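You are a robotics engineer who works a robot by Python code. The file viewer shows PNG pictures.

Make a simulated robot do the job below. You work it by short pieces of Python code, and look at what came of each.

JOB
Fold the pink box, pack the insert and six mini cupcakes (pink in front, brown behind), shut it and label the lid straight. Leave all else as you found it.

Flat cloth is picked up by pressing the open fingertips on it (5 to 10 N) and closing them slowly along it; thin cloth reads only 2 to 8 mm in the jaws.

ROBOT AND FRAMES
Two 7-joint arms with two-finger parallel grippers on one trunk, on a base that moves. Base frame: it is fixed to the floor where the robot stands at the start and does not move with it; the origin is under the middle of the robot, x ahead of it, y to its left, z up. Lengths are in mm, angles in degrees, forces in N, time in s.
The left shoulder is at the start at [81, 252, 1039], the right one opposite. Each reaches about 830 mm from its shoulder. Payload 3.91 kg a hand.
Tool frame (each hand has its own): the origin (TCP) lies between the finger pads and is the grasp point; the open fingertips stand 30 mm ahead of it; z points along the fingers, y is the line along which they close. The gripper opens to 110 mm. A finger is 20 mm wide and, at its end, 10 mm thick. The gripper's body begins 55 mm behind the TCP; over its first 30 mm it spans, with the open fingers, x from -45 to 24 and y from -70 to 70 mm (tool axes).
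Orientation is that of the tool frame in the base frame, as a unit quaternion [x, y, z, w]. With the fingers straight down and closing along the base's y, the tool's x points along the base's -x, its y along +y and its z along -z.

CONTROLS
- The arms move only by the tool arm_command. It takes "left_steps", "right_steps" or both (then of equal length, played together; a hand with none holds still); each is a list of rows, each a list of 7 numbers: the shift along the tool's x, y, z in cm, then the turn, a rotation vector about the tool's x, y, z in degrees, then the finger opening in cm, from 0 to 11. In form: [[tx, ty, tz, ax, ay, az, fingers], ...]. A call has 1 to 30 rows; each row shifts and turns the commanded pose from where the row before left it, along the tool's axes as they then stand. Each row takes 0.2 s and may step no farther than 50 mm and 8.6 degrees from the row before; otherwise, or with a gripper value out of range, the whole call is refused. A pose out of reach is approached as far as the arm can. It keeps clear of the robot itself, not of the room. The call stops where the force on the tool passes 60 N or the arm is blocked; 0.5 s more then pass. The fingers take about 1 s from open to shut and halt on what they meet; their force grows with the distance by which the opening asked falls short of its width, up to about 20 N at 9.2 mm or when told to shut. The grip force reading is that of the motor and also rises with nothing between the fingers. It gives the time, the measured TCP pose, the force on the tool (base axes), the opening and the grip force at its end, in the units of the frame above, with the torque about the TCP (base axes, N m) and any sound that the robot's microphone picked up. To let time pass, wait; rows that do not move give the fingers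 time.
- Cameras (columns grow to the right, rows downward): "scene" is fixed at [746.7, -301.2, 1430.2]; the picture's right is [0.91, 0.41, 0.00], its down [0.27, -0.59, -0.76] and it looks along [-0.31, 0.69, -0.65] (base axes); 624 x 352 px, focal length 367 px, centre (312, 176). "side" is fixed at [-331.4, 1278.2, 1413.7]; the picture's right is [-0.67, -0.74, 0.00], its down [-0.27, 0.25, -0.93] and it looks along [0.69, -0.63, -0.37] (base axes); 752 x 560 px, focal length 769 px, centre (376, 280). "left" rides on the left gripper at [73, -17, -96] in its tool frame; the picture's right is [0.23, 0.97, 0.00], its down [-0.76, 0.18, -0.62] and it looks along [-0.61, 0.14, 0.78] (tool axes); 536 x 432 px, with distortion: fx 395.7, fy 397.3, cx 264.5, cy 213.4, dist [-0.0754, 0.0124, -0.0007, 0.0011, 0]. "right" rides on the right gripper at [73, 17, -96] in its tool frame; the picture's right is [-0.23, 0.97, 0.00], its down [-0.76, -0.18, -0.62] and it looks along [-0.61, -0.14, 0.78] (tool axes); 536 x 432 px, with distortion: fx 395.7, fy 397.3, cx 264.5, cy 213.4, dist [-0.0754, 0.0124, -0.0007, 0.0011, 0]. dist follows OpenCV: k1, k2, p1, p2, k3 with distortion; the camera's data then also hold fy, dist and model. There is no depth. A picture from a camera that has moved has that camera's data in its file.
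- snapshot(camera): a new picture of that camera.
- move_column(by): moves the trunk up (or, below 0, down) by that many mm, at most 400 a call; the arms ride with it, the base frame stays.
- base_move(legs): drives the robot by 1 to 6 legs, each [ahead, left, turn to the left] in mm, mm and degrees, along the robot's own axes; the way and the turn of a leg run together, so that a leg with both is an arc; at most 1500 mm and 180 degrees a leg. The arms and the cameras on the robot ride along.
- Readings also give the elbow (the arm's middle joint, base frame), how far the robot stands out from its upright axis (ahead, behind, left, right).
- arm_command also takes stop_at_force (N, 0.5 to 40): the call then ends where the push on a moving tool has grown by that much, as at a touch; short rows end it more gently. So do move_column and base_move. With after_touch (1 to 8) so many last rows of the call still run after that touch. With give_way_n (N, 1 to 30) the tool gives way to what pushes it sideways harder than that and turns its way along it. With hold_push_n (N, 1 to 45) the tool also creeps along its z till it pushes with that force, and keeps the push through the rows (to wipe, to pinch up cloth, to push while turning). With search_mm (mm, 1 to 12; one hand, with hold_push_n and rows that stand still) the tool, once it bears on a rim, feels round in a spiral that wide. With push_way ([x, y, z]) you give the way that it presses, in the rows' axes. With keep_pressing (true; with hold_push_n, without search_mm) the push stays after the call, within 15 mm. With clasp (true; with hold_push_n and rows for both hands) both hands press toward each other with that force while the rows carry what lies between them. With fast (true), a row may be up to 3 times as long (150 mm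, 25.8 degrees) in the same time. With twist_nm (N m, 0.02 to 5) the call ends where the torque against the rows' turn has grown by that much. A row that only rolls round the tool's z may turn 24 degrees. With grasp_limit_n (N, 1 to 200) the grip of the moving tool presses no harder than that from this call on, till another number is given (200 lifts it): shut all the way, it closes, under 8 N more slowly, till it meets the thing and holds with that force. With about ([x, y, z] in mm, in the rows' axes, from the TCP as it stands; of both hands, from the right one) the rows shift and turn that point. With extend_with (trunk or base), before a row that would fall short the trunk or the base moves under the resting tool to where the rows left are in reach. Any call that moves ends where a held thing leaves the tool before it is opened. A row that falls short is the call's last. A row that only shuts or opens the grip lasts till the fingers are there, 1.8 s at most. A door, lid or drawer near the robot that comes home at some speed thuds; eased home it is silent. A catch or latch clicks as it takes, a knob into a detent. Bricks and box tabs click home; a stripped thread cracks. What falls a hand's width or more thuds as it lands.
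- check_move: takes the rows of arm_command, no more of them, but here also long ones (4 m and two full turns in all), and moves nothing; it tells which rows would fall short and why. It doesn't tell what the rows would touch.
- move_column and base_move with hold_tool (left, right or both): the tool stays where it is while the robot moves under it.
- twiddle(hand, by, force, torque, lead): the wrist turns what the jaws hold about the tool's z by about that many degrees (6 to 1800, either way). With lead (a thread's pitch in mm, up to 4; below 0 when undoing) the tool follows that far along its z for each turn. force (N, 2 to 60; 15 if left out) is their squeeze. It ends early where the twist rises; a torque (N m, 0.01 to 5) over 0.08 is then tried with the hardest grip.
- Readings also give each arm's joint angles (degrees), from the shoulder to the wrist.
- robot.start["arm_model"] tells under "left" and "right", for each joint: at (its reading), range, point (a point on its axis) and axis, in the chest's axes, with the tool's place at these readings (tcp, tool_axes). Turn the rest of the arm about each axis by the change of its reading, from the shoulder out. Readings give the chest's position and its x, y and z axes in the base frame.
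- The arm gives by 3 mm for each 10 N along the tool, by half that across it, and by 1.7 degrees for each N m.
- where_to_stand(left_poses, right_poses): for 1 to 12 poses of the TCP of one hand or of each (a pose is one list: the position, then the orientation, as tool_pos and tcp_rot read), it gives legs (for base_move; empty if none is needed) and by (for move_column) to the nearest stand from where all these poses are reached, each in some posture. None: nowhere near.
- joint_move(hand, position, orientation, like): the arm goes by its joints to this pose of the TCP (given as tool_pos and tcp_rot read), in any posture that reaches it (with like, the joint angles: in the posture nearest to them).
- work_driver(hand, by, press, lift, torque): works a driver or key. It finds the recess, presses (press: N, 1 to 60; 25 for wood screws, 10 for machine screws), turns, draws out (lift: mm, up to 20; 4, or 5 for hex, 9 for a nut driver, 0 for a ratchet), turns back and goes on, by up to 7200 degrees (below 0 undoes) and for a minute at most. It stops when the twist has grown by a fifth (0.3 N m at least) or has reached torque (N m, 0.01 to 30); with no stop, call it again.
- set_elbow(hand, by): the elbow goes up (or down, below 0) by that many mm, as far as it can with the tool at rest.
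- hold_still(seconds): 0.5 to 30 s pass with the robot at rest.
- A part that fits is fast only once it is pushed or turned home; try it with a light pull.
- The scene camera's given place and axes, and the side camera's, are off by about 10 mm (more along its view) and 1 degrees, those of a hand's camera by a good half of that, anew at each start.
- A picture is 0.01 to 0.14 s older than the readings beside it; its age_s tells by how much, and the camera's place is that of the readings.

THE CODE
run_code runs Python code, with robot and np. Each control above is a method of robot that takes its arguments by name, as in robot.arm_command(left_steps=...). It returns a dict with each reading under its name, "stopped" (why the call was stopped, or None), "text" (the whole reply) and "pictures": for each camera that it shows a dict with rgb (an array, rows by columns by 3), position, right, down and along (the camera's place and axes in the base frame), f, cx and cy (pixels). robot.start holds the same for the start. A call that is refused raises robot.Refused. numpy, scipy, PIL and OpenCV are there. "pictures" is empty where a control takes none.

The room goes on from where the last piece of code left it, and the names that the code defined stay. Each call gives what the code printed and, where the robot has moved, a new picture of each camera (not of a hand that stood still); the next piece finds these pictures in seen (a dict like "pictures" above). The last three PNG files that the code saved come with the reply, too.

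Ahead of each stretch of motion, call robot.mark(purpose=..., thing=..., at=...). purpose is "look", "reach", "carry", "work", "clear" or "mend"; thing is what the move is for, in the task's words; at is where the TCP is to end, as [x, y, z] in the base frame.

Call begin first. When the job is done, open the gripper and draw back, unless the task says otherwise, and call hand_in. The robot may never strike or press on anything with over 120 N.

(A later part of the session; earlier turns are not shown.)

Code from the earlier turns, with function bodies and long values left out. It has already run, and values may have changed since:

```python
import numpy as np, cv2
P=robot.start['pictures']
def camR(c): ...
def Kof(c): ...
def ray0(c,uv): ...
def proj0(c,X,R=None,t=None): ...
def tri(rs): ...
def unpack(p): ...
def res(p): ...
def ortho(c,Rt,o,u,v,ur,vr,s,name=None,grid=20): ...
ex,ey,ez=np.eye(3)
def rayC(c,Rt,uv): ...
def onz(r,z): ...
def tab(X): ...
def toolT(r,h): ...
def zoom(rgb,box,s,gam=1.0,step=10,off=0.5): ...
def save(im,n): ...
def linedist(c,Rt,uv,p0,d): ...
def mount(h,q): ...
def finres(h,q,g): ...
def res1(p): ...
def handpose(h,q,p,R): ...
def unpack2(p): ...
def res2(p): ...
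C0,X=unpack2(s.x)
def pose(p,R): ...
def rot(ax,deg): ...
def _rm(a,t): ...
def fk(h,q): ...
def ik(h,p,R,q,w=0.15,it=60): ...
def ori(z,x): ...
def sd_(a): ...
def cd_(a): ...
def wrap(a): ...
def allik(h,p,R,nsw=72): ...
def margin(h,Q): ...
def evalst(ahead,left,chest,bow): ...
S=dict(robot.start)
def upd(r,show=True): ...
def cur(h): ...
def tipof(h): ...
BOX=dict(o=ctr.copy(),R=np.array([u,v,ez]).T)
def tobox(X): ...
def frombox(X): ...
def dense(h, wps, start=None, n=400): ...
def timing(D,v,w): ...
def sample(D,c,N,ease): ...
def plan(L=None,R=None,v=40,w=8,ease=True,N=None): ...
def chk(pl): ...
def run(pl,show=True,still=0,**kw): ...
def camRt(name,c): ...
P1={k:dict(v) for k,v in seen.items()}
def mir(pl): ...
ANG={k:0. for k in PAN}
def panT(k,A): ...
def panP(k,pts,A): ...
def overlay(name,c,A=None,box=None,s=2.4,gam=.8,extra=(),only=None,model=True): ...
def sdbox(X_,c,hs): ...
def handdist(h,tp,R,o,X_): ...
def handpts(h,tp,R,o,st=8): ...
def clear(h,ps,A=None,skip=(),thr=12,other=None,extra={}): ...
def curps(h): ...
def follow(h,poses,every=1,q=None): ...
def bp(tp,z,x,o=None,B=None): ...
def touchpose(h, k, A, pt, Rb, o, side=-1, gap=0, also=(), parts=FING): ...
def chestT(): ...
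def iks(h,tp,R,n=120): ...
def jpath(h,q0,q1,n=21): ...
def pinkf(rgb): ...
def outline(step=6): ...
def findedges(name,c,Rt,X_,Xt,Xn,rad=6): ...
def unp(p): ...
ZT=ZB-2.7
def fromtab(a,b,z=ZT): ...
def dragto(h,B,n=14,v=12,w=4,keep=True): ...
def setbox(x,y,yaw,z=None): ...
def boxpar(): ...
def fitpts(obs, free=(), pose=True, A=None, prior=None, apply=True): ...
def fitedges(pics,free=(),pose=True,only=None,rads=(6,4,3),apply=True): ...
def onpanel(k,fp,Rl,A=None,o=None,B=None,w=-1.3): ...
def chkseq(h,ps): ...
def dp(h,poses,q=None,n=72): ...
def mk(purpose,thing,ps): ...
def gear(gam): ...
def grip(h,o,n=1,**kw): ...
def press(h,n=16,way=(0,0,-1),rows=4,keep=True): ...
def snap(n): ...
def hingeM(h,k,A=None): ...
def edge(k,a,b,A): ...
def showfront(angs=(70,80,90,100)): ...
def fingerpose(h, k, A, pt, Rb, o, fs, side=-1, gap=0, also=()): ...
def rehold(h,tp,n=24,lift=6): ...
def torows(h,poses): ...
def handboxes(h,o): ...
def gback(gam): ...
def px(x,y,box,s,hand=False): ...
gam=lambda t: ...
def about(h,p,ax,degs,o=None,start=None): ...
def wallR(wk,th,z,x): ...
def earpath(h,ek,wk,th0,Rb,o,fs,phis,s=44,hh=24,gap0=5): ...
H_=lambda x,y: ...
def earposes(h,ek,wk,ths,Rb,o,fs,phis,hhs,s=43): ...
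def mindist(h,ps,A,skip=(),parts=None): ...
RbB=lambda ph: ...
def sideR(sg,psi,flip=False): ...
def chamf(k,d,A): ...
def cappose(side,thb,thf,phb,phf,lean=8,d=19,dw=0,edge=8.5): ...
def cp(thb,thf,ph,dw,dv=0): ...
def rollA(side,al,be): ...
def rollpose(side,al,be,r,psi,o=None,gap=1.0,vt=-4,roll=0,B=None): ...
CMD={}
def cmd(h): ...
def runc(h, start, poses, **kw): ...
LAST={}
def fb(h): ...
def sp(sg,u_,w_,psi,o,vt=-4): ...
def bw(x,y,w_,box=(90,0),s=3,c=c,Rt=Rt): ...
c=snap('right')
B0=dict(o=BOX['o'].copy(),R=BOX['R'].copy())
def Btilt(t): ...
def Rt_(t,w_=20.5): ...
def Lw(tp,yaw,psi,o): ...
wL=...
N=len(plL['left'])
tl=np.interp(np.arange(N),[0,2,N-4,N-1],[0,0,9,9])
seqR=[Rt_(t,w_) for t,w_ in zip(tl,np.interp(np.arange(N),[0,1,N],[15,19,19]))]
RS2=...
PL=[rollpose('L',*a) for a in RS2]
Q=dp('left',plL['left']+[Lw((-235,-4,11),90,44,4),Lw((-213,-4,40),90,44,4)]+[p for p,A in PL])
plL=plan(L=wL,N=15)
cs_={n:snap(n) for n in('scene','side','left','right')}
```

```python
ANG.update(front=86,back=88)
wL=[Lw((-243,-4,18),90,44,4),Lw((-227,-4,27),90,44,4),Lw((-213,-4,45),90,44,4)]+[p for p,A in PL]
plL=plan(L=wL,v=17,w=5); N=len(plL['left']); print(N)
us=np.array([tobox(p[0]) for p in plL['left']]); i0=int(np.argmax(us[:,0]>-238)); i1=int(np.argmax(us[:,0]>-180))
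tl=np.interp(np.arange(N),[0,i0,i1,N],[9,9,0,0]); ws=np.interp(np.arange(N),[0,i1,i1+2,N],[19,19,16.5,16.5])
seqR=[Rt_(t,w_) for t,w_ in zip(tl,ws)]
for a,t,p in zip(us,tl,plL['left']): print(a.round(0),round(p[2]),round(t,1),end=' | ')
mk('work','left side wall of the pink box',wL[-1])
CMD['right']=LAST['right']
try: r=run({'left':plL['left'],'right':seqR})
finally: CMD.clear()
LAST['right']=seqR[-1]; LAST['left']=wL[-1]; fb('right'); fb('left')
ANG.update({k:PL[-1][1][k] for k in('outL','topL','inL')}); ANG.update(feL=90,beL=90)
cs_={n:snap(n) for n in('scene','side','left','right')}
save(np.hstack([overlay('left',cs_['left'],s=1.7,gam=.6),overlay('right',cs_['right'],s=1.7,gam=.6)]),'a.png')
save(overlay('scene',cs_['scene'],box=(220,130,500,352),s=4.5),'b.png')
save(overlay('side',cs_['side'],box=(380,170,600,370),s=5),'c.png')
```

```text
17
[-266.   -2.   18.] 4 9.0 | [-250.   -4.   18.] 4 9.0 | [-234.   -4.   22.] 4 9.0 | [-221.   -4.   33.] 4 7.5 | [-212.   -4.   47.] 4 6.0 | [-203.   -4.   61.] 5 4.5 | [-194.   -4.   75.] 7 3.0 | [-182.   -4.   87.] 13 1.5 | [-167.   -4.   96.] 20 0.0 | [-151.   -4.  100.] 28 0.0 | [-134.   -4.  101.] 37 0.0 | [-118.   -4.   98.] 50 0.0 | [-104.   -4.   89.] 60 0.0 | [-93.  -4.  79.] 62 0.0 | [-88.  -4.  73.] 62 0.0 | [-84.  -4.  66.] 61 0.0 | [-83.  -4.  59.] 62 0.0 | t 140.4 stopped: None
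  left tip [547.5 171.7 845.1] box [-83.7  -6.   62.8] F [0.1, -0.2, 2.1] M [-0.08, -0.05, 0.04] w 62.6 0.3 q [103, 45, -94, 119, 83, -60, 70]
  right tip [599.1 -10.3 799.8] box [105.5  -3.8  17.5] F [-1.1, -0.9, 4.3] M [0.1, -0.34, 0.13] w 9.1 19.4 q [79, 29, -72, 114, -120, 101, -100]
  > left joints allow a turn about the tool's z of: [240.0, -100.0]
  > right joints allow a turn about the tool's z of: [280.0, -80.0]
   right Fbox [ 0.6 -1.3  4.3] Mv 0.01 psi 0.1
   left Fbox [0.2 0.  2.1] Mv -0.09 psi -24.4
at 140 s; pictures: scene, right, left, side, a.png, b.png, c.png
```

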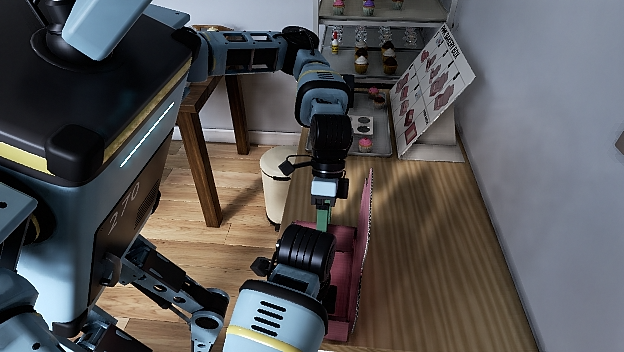

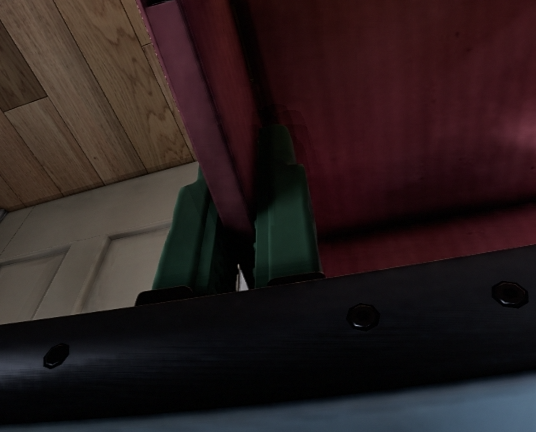

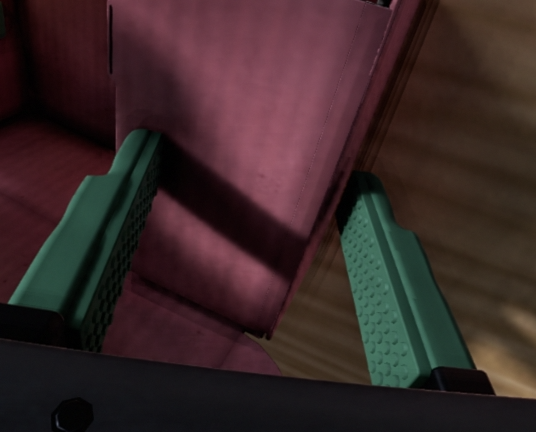

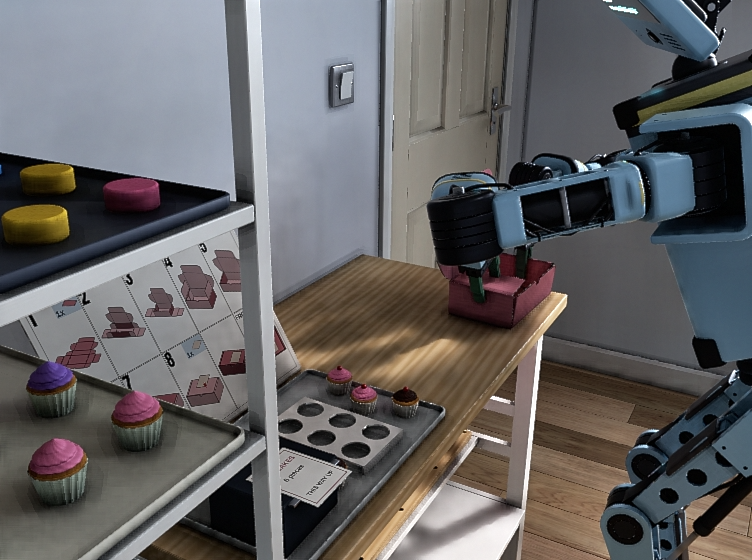

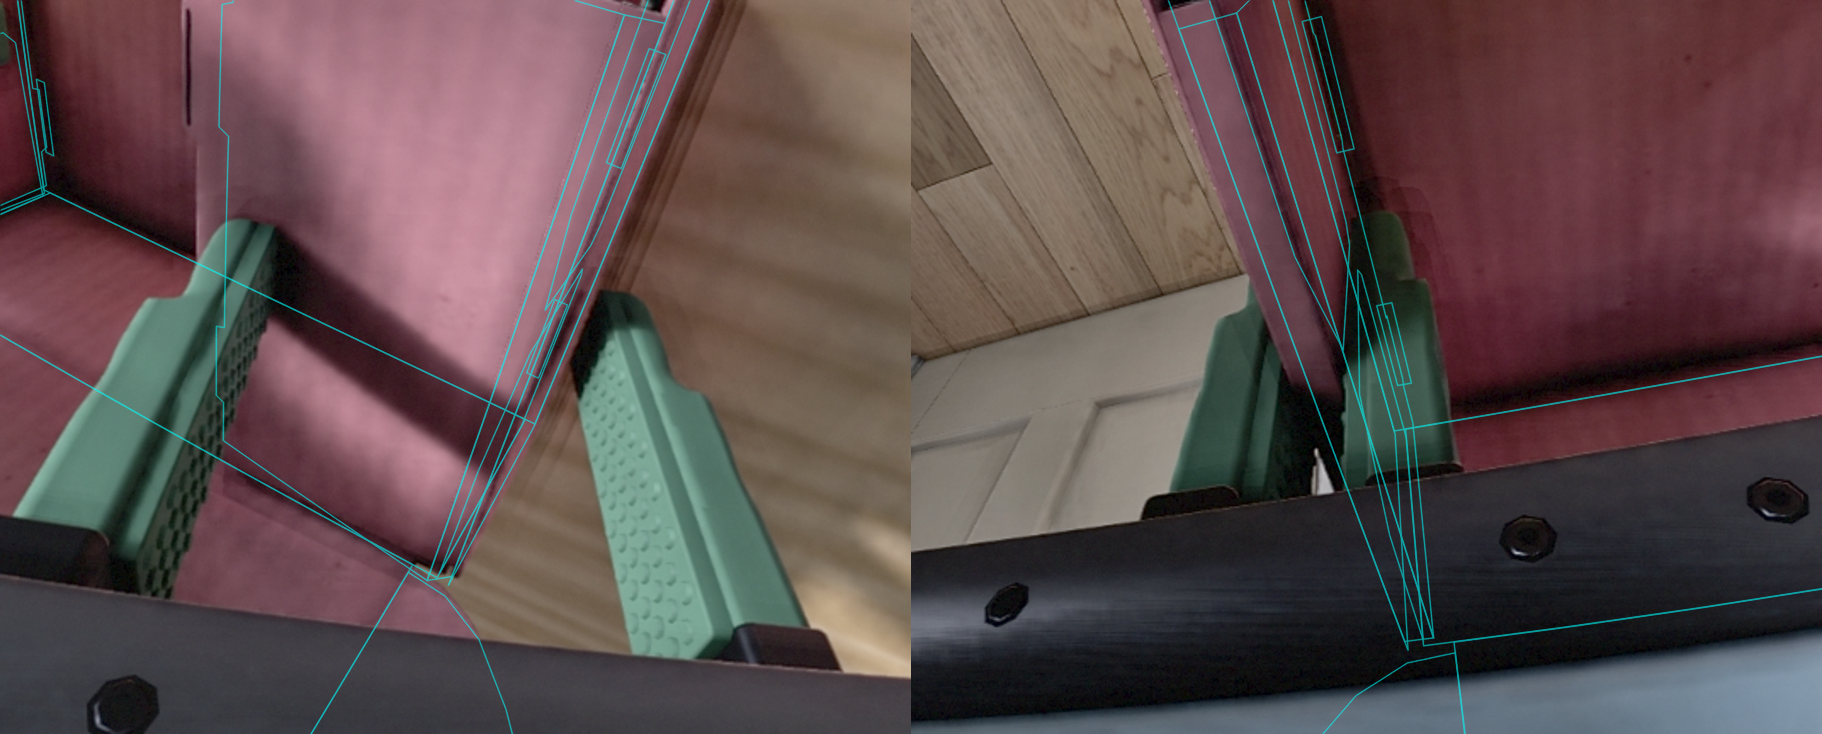

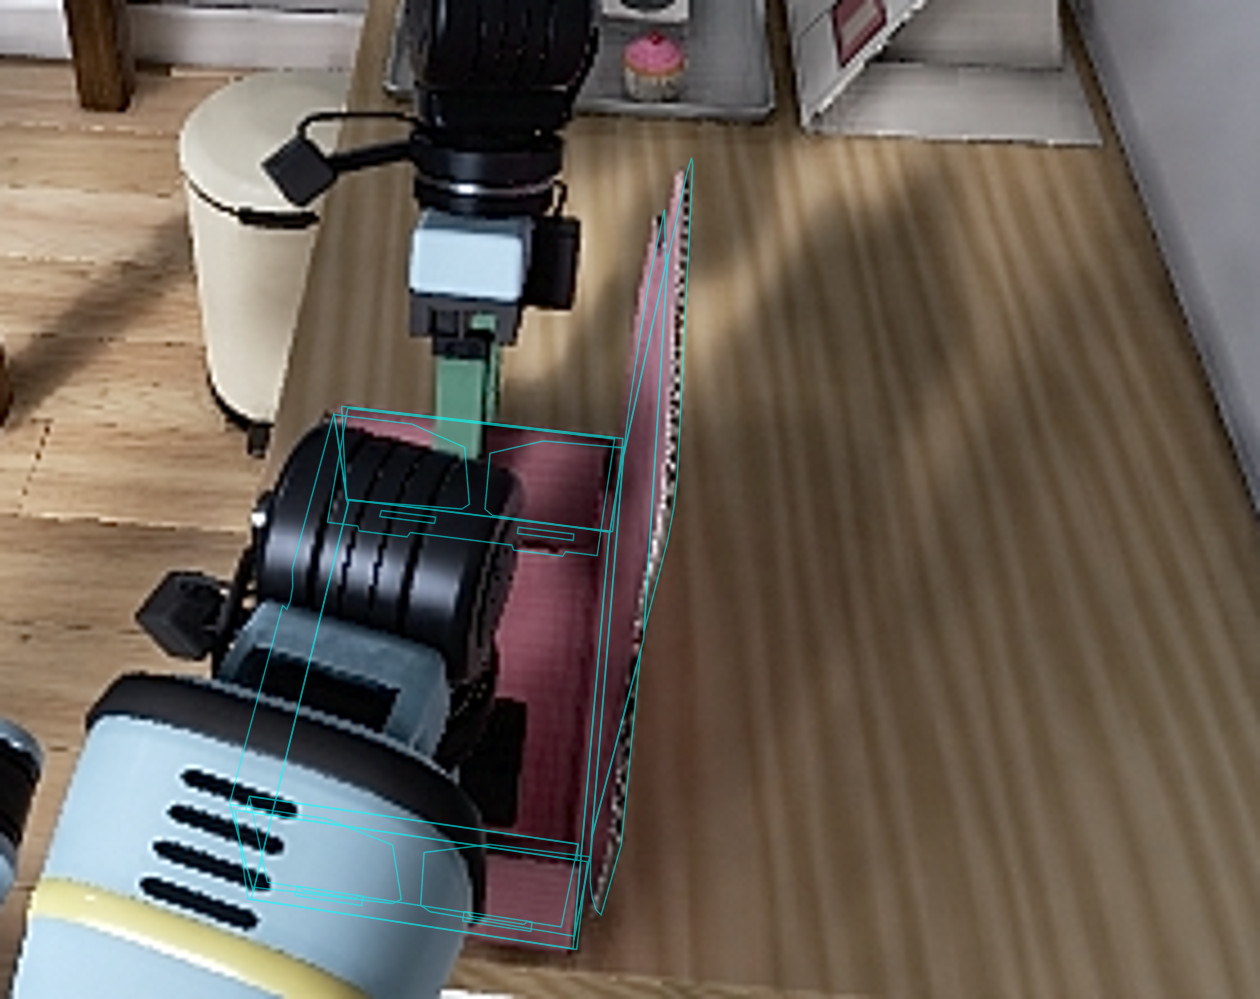

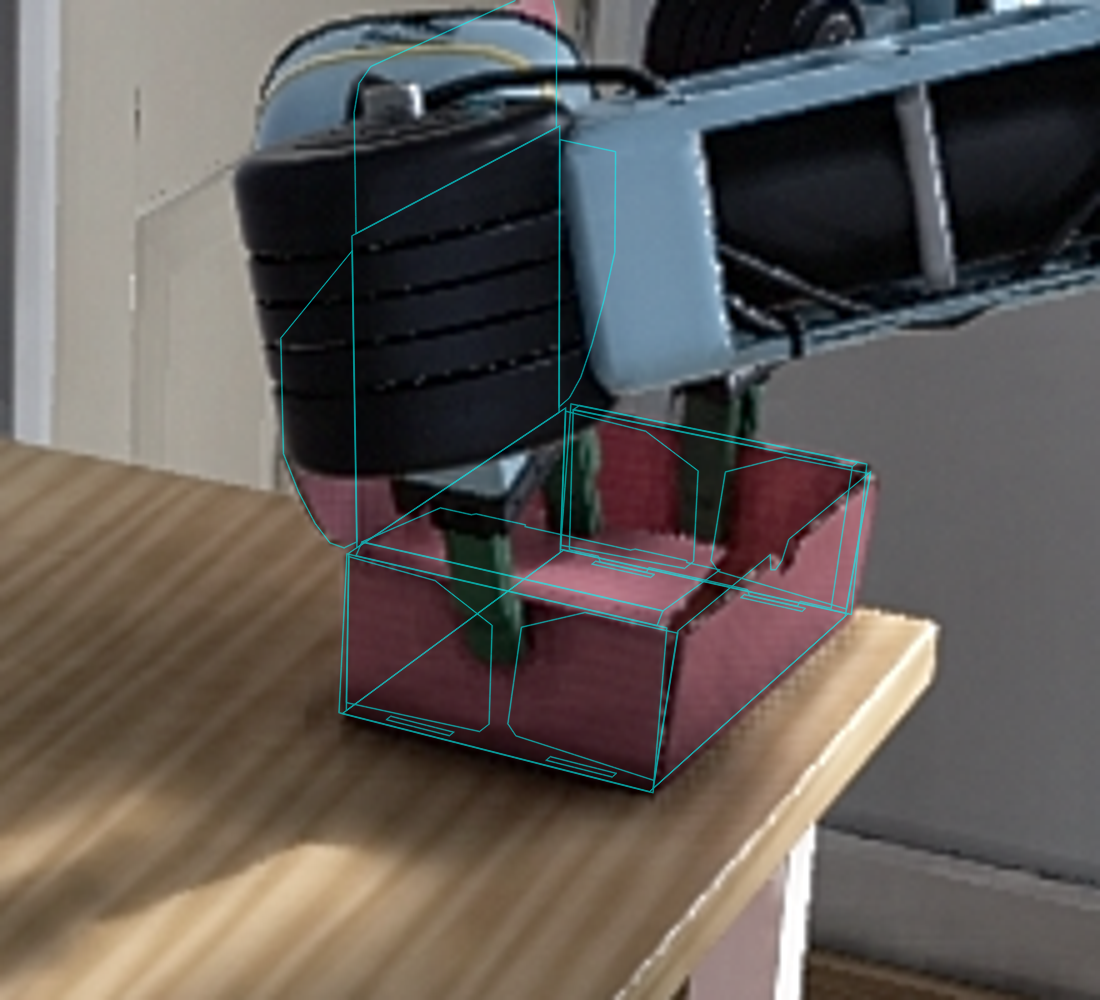

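```python
def lastroll(sg,be,r,psi,gap,sq,dw=0):
    d=np.array([cd_(be),sd_(be)]); n=np.array([-sd_(be),cd_(be)]); c1=np.array([101.3,68.3])+r*d-1.25*n; yi=np.array([-cd_(psi),sd_(psi)])
    o=(108.75+gap-c1[0])/cd_(psi)
    for _ in range(5):
        c2=c1-o*yi; o=(108.75+gap-c1[0]-min(0,(69-c2[1])*np.tan(np.radians(psi))))/cd_(psi)
    t=c1-o*yi/2; return sp(sg,t[0],t[1]+dw,psi,max(0,o-sq))
LS=[(192,49,21.5,1.5,0),(200,50,18.5,1.5,0),(208,51,15,1.5,0),(216,51.5,12,1.5,0),(224,52,8.5,1.5,0),(231,52,5,1.5,0),(238,51.5,1.5,1.2,0),(244,51,-2,.8,1),(249,50.3,-3.5,.3,4),(253,49.5,-3.5,0,8),(257,48.7,-1.5,0,9),(261,48,1,0,9),(264,47.5,3,0,9),(267,47,3.5,0,9),(269.5,47,2,0,9),(270,47,0,0,9.5)]
seq=[lastroll(-1,*a) for a in LS]
print([(tobox(p[0]).round(1)[[0,2]].tolist(),round(p[2],1)) for p in seq])
st=(LAST['left'][0]+BOX['R']@[-.5,-1.5,2],LAST['left'][1],0)
r=runc('left',st,seq,still=2); fb('right')
if S['left_gripper_width']<10.2 and not r['stopped']:
    t_=tobox(LAST['left'][0]); r=runc('left',LAST['left'],[sp(-1,-t_[0],t_[2]-2.8*i,0,0) for i in range(1,7)],still=1)
ANG.update(outL=90,topL=90,inL=90)
cs_={n:snap(n) for n in('left',)}
save(np.hstack([zoom(cs_['left']['rgb'],(180,0,420,260),3.5,gam=.45,step=50),overlay('left',cs_['left'],box=(180,0,420,260),s=3.5,gam=.45)]),'a.png')
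```

```text
[([-81.7, 48.1], np.float64(61.4)), ([-82.1, 42.9], np.float64(59.4)), ([-83.0, 38.2], np.float64(56.5)), ([-84.6, 33.6], np.float64(52.5)), ([-86.6, 29.5], np.float64(47.7)), ([-88.9, 26.8], np.float64(42.8)), ([-91.4, 24.8], np.float64(37.0)), ([-94.5, 23.6], np.float64(32.3)), ([-97.0, 22.7], np.float64(25.8)), ([-98.6, 22.1], np.float64(18.0)), ([-99.6, 21.4], np.float64(11.9)), ([-100.7, 20.9], np.float64(7.2)), ([-101.9, 20.8], np.float64(4.7)), ([-103.2, 21.1], np.float64(2.2)), ([-104.2, 21.2], np.float64(0.1)), ([-104.4, 21.3], 0)]
t 144.3 stopped: None
  left tip [544.2 191.4 805. ] box [-103.6   -4.    22.7] F [-0.4, 2.6, 8.5] M [0.04, 0.07, 0.0] w 8.8 20.1 q [108, 32, -103, 114, 77, -77, 82]
  right tip [600.1 -12.1 800.4] box [107.4  -3.2  18.1] F [0.2, -2.5, 3.6] M [-0.04, -0.18, 0.08] w 9.1 19.9 q [79, 29, -72, 114, -119, 102, -100]
  > left joints allow a turn about the tool's z of: [250.0, -90.0]
   left Fbox [-2.6  0.3  8.5] Mv 0.06 psi -0.1
   right Fbox [ 2.5 -0.5  3.6] Mv -0.09 psi -0.1
t 145.8 stopped: None
  left tip [544.7 192.  798.8] box [-104.1   -3.4   16.5] F [-4.1, 2.7, 31.0] M [0.18, 0.1, 0.0] w 8.8 20.0 q [107, 32, -104, 113, 76, -77, 81]
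  right tip [600.1 -12.2 800.4] box [107.5  -3.3  18.1] F [2.2, -1.4, 3.3] M [-0.04, -0.09, 0.12] w 9.1 20.0 q [79, 29, -72, 114, -119, 101, -100]
  > left joints allow a turn about the tool's z of: [250.0, -90.0]
  > heard: click, click
   left Fbox [-3.7 -3.3 31. ] Mv 0.20 psi 0.2
at 146 s; pictures: scene, left, side, a.png
```

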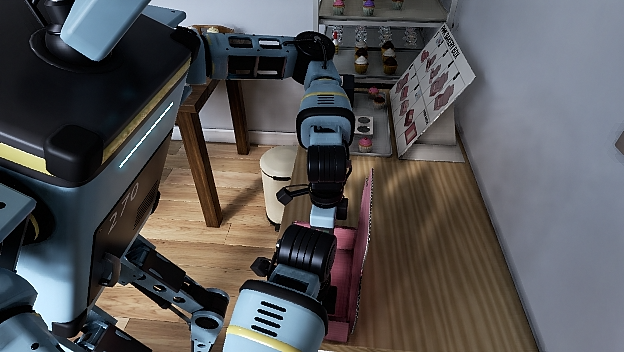

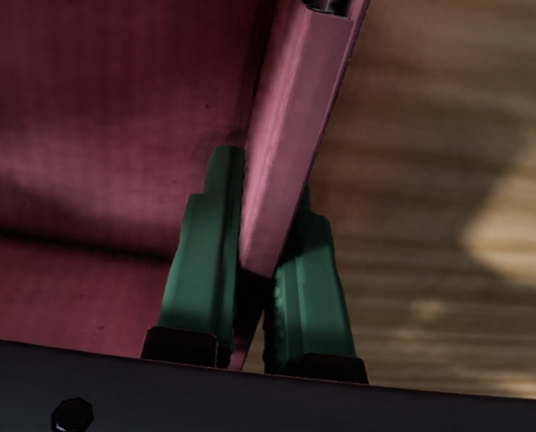

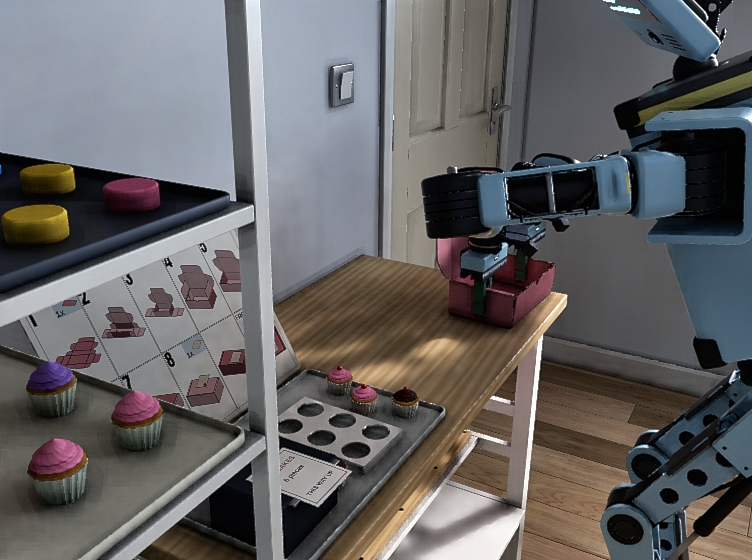

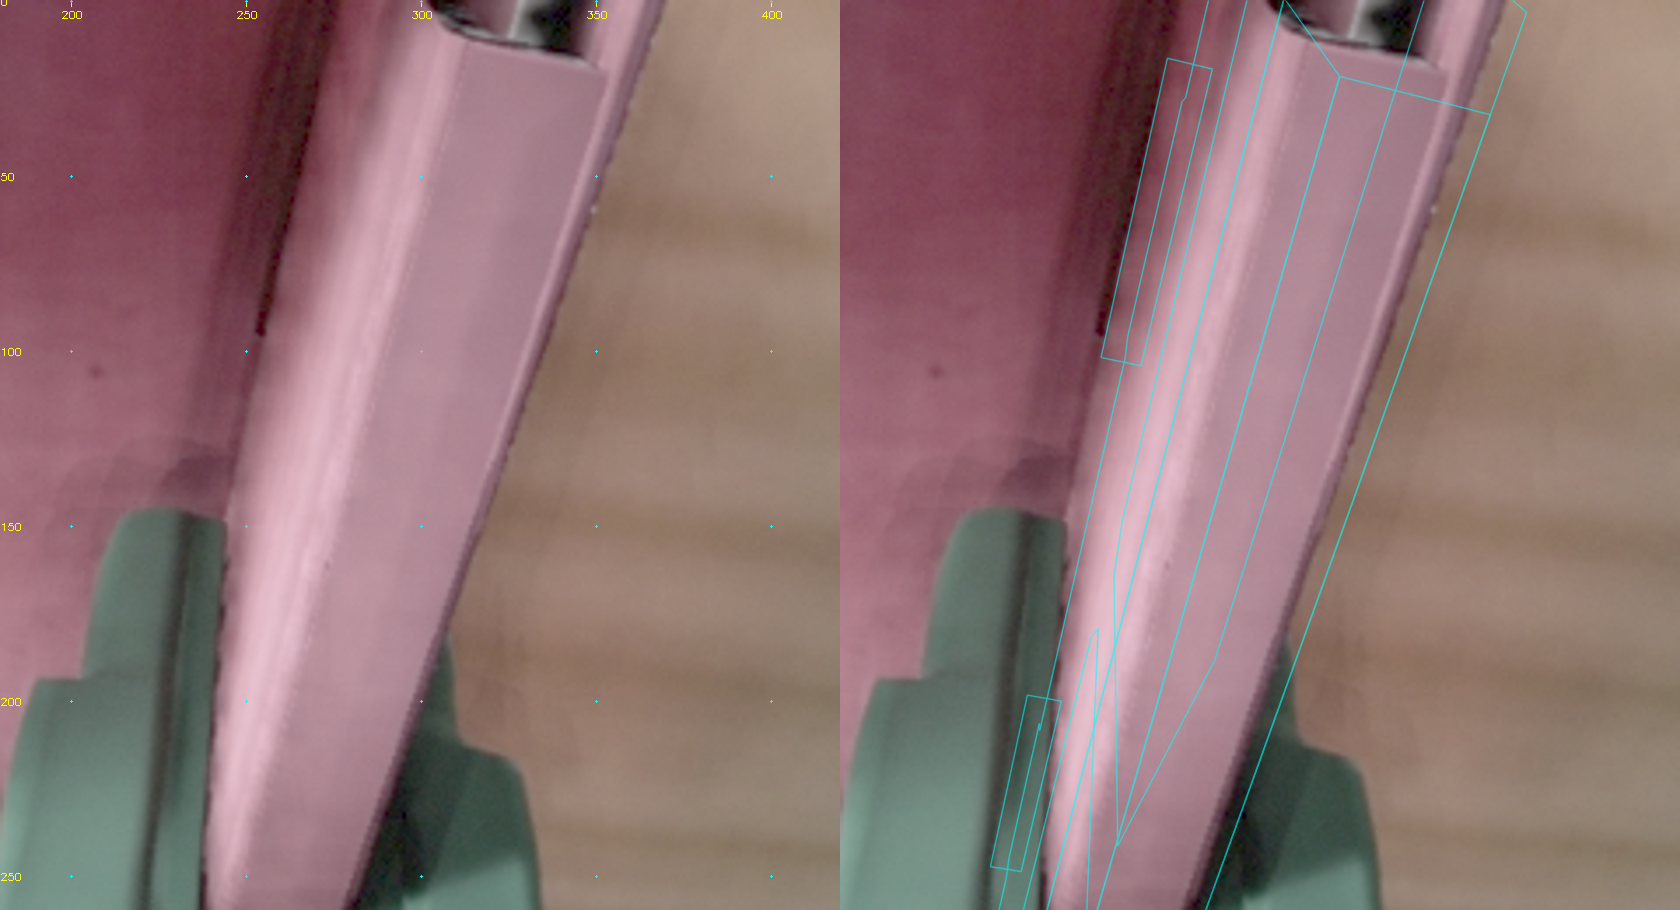

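```python
ANG.update(front=86.5,back=88,lid=-2)
T1={n:snap(n) for n in('scene','side')}
print(type(P1),P1.keys(),type(P),P.keys())
save(zoom(T1['side']['rgb'],(190,350,460,560),6,gam=.8,step=20,off=0),'a.png')
save(zoom(P['scene']['rgb'],(295,60,405,165),11,gam=.7,step=10,off=0),'b.png')
save(zoom(P1['left']['rgb'],(0,0,536,432),2.8,gam=.8,step=50),'c.png')
```

```text
<class 'dict'> dict_keys(['scene', 'right', 'left', 'side']) <class 'dict'> dict_keys(['scene', 'right', 'left', 'side'])
at 146 s; pictures: a.png, b.png, c.png
```

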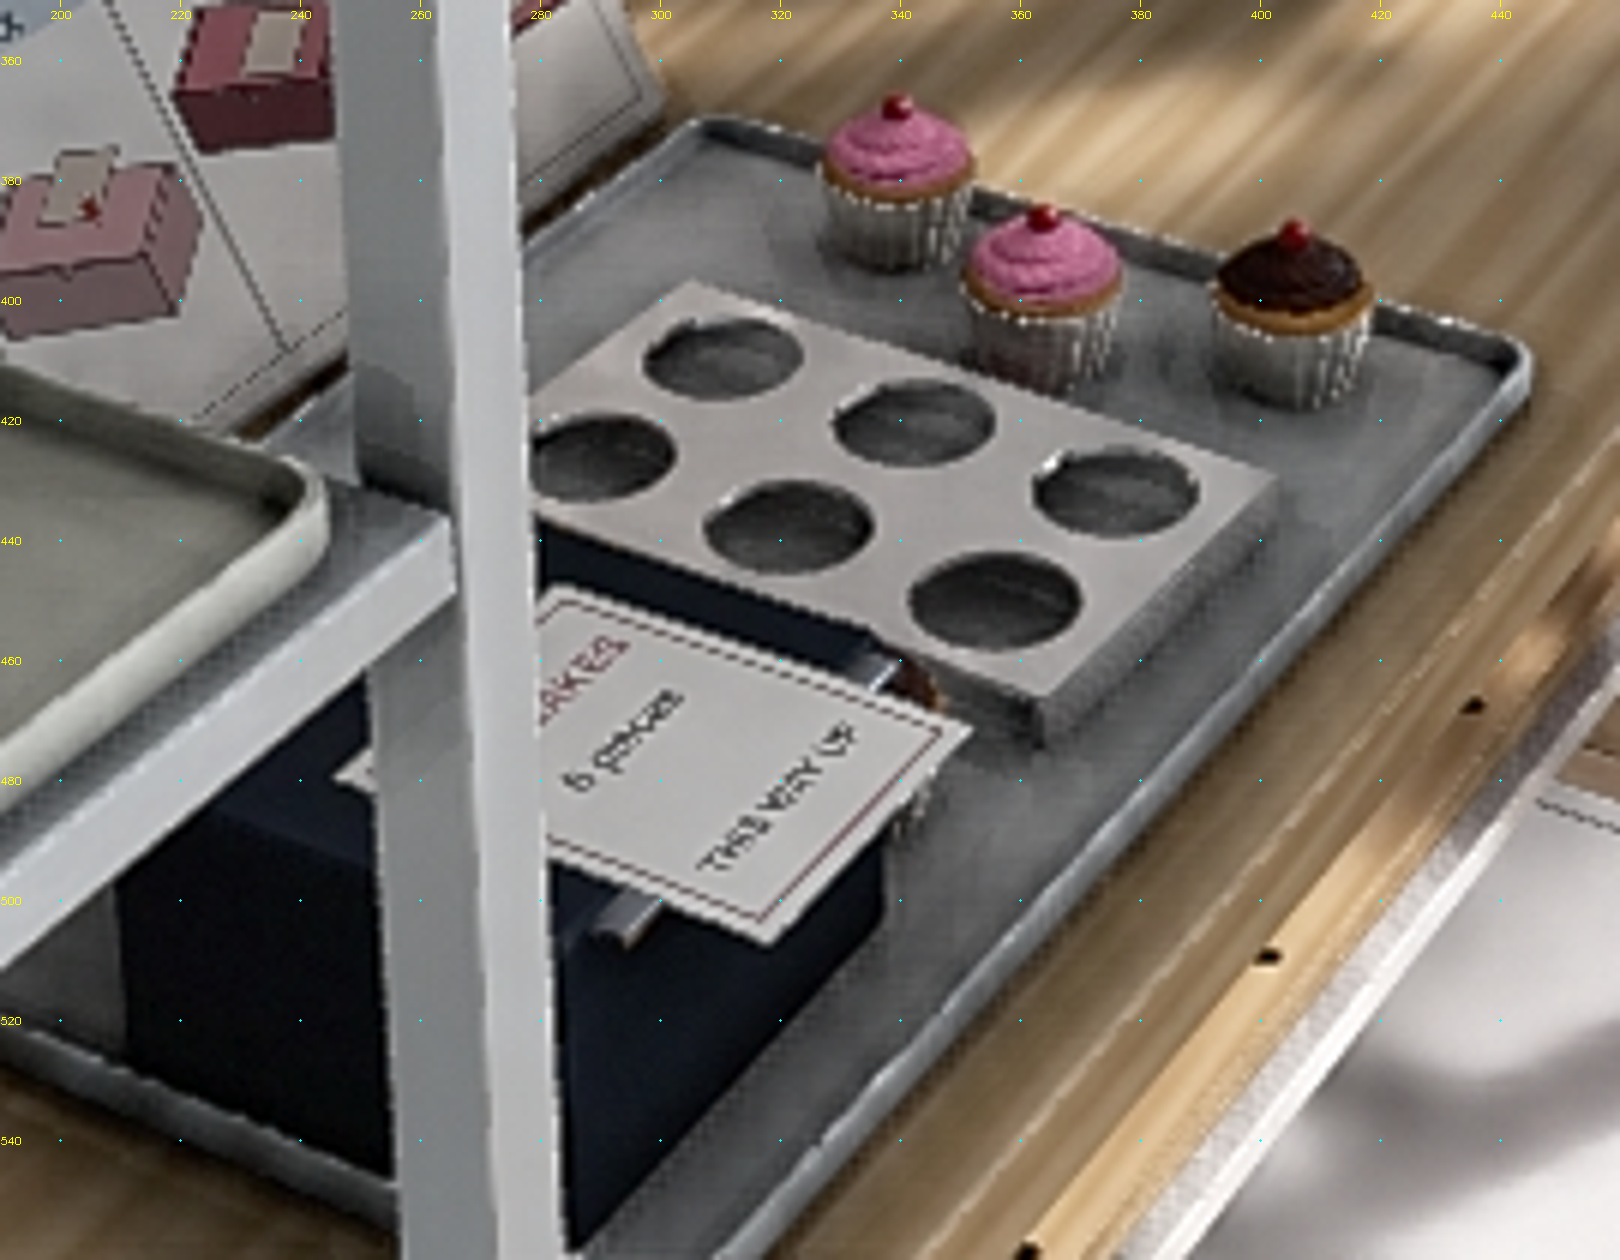

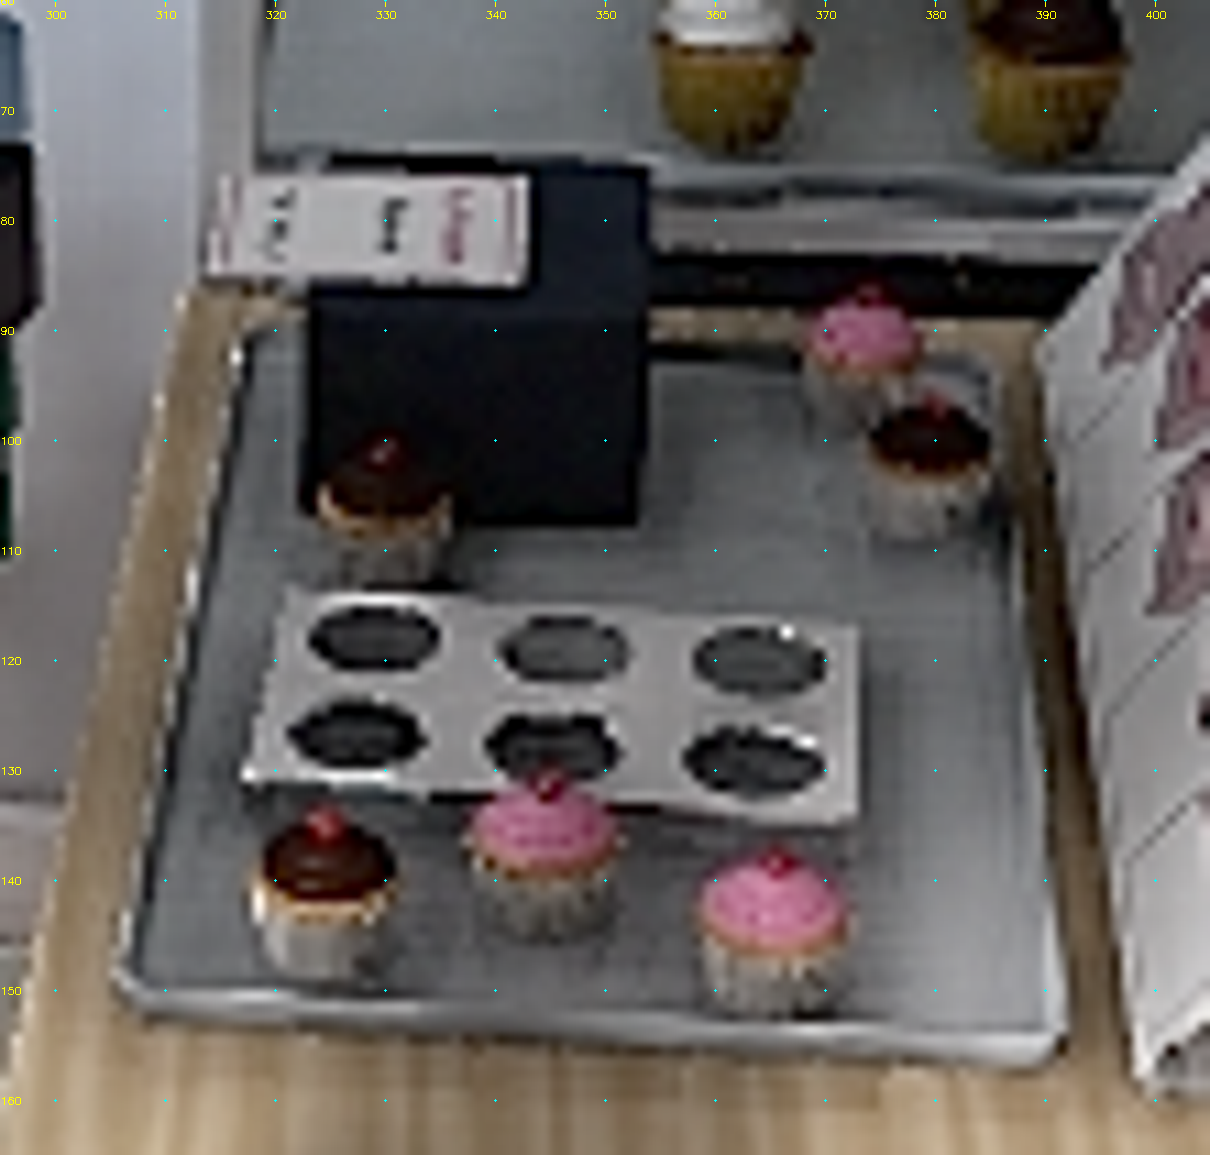

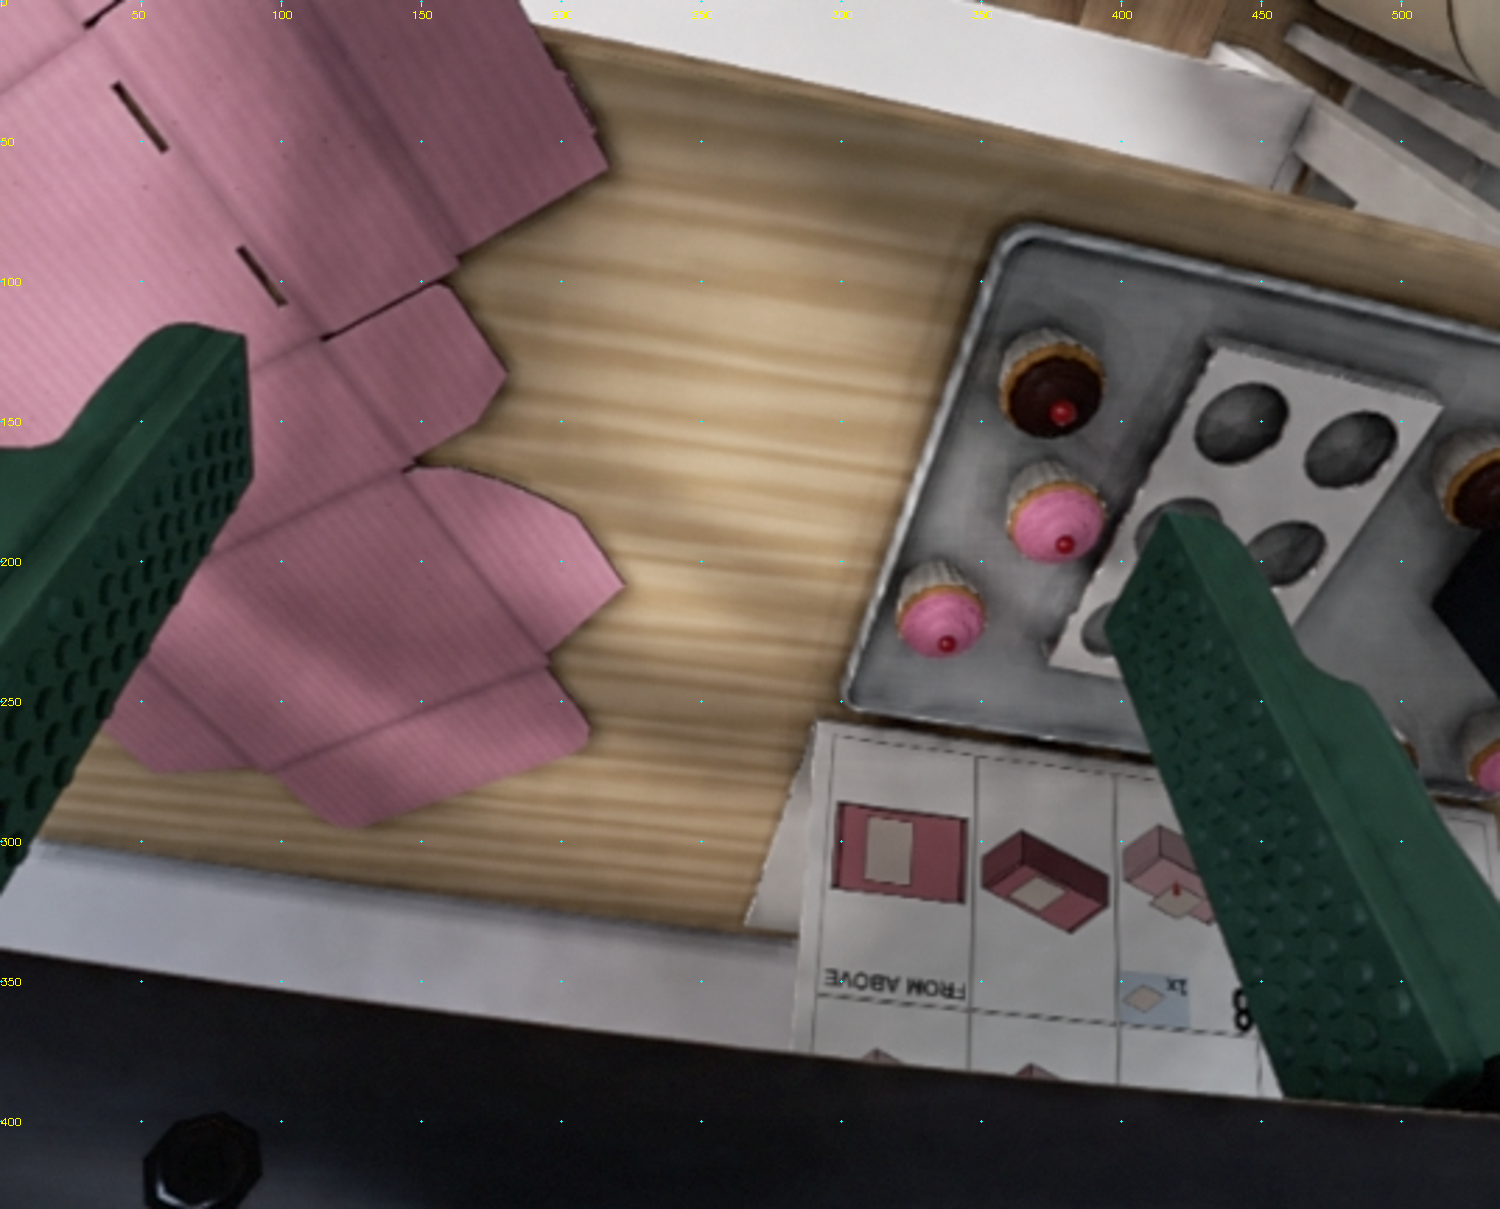

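```python
def rS(x,y): return rayC(T1['side'],C0['side'],px(x,y,(190,350),6))
def rC(x,y): return rayC(P['scene'],C0['scene'],px(x,y,(295,60),11))
RtP1=camRt('left',P1['left'])
def rL(x,y): return rayC(P1['left'],RtP1,px(x,y,(0,0),2.8,True))
def T3(n,*rs):
    X,e=tri(rs); t=tab(X); print(n,'tab',(t-[0,0,ZT]).round(1),'err',np.round(e,1)); return X
ch={}
ch['bA']=T3('brownA',rS(1293,233),rC(326,824),rL(1063,411))
ch['pA']=T3('pinkA',rS(1043,216),rC(546,786),rL(1065,544))
ch['pB']=T3('pinkB',rS(897,105),rC(776,862),rL(947,644))
zc=np.mean([ch[k][2] for k in ch])
for k,p in(('bB',(381,455)),('bC',(934,407)),('pC',(870,295))): ch[k]=onz(rC(*p),zc); print(k,tab(ch[k]).round(1))
H6=[T3('h00',rS(1116,492),rC(356,735),rL(1242,423)),T3('h01',rS(995,600),rC(374,639),rL(1351,450)),T3('h10',rS(915,422),rC(552,748)),T3('h11',rS(788,526),rC(564,650),rL(1283,553)),T3('h20',rS(724,357),rC(752,762)),T3('h21',rS(597,458),rC(758,661))]
K4=[T3('c00',rS(1278,478),rC(243,778),rL(1213,347)),T3('c01',rS(1043,698),rC(290,592),rL(1443,405)),T3('c10',rS(693,278),rC(857,822),rL(1048,665))]
zd=np.mean([h[2] for h in H6]); print('c11',tab(onz(rC(858,628),zd)).round(1),'deck',zd-ZT)
print('hole width',np.linalg.norm(onz(rS(908,602),zd)-onz(rS(1083,598),zd)),np.linalg.norm(onz(rS(1032,494),zd)-onz(rS(1201,491),zd)))
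LB=[T3('l00',rS(975,730),rC(208,277)),T3('l01',rS(768,943),rC(222,173)),T3('l10',rS(553,583),rC(527,287)),T3('l11',rS(333,778),rC(530,177))]
T3('disp top a0 b0',rS(868,625),rC(310,318)); T3('disp bot a0 b0',rS(885,915),rC(300,518))
T3('tray corner',rS(1527,365),rC(122,985),rL(1012,228));T3('tray corner',rS(695,122),rC(1058,1035),rL(845,705))
# insert leg foot and cupcake profile from the side camera
def onvert(r,X):
    n=r[1].copy(); n[2]=0; n/=np.linalg.norm(n); t=((X-r[0])@n)/(r[1]@n); return r[0]+t*r[1]
print('leg foot',onvert(rS(1043,745),K4[1])[2]-ZT,onvert(rS(1280,522),K4[0])[2]-ZT)
for nm,pl_,pr_ in(('rim',(1211,305),(1376,303)),('bottom',(1232,378),(1345,382)),('frost',(1219,274),(1364,274))):
    a=onvert(rS(*pl_),ch['bA']); b=onvert(rS(*pr_),ch['bA']); print(nm,'d',np.linalg.norm(a-b).round(1),'z',((a[2]+b[2])/2-ZT).round(1))
```

```text
brownA tab [ 85.9 605.3  46. ] err [0.9 0.6 1.1]
pinkA tab [145.4 629.7  46.1] err [0.9 0.6 0.8]
pinkB tab [208.3 597.6  46.4] err [1.  0.8 0.6]
bB [ 88.5 814.5 825.8]
bC [261.9 860.9 825.8]
pC [244.3 937.9 825.8]
h00 tab [ 88.7 694.6  18.2] err [0.5 0.7 1. ]
h01 tab [ 90.9 748.6  18.4] err [0.7 0.8 1.2]
h10 tab [146.6 692.9  18.9] err [0.2 0.2]
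h11 tab [148.6 746.8  18.5] err [1.1 1.  1.8]
h20 tab [204.6 690.5  18.8] err [0.1 0.1]
h21 tab [206.4 745.4  19.3] err [0.7 0.7]
c00 tab [ 58.3 667.7  17.8] err [1.  1.8 1.7]
c01 tab [ 62.7 776.3  17.9] err [0.6 0.5 1.1]
c10 tab [233.6 661.8  18.8] err [0.4 0.5 0.4]
c11 [237.7 769.  798.3] deck 18.700317940216223
hole width 40.64288354672825 40.85130724736066
l00 tab [ 29.  866.4  78.3] err [0.6 0.6]
l01 tab [ 27.7 943.4  78.7] err [0.5 0.5]
l10 tab [130.8 866.8  79.1] err [0. 0.]
l11 tab [129.1 944.4  80.3] err [0.4 0.4]
disp top a0 b0 tab [ 65.  845.1  77.2] err [1.5 1.5]
disp bot a0 b0 tab [ 62.  845.5   5.7] err [0.7 0.7]
tray corner tab [ 32.6 574.6   8.5] err [1.5 2.3 2.4]
tray corner tab [287.8 575.    9.8] err [1.9 2.1 1.7]
leg foot 5.729594996145693 4.279556869797489
rim d 42.3 z 25.6
bottom d 29.2 z 2.9
frost d 37.1 z 34.3
at 146 s; pictures: none, as the robot has not moved
```

```python
save(zoom(P['scene']['rgb'],(240,0,500,180),6,gam=.8,step=20,off=0),'a.png')
save(zoom(T1['side']['rgb'],(0,0,400,560),2.6,gam=.8,step=40,off=0),'b.png')
for a in(0,200,400):
    for b in(1000,1050):
        print(a,b,[proj0(T1['side'],fromtab(a,b,z),*C0['side'])[0].round(0).tolist() for z in(780,1000,1200)],[proj0(P['scene'],fromtab(a,b,z),*C0['scene'])[0].round(0).tolist() for z in(780,1000,1200)])
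```

```text
0 1000 [[313.0, 604.0], [309.0, 430.0], [304.0, 235.0]] [[310.0, 88.0], [309.0, 31.0], [308.0, -33.0]]
0 1050 [[286.0, 636.0], [279.0, 456.0], [270.0, 252.0]] [[311.0, 82.0], [310.0, 26.0], [310.0, -36.0]]
200 1000 [[172.0, 542.0], [155.0, 380.0], [136.0, 203.0]] [[361.0, 90.0], [366.0, 32.0], [372.0, -32.0]]
200 1050 [[142.0, 568.0], [121.0, 401.0], [97.0, 216.0]] [[361.0, 84.0], [366.0, 28.0], [371.0, -36.0]]
400 1000 [[57.0, 491.0], [31.0, 340.0], [3.0, 178.0]] [[413.0, 92.0], [424.0, 34.0], [436.0, -32.0]]
400 1050 [[24.0, 512.0], [-6.0, 356.0], [-39.0, 188.0]] [[412.0, 86.0], [422.0, 29.0], [434.0, -35.0]]
at 146 s; pictures: a.png, b.png
```

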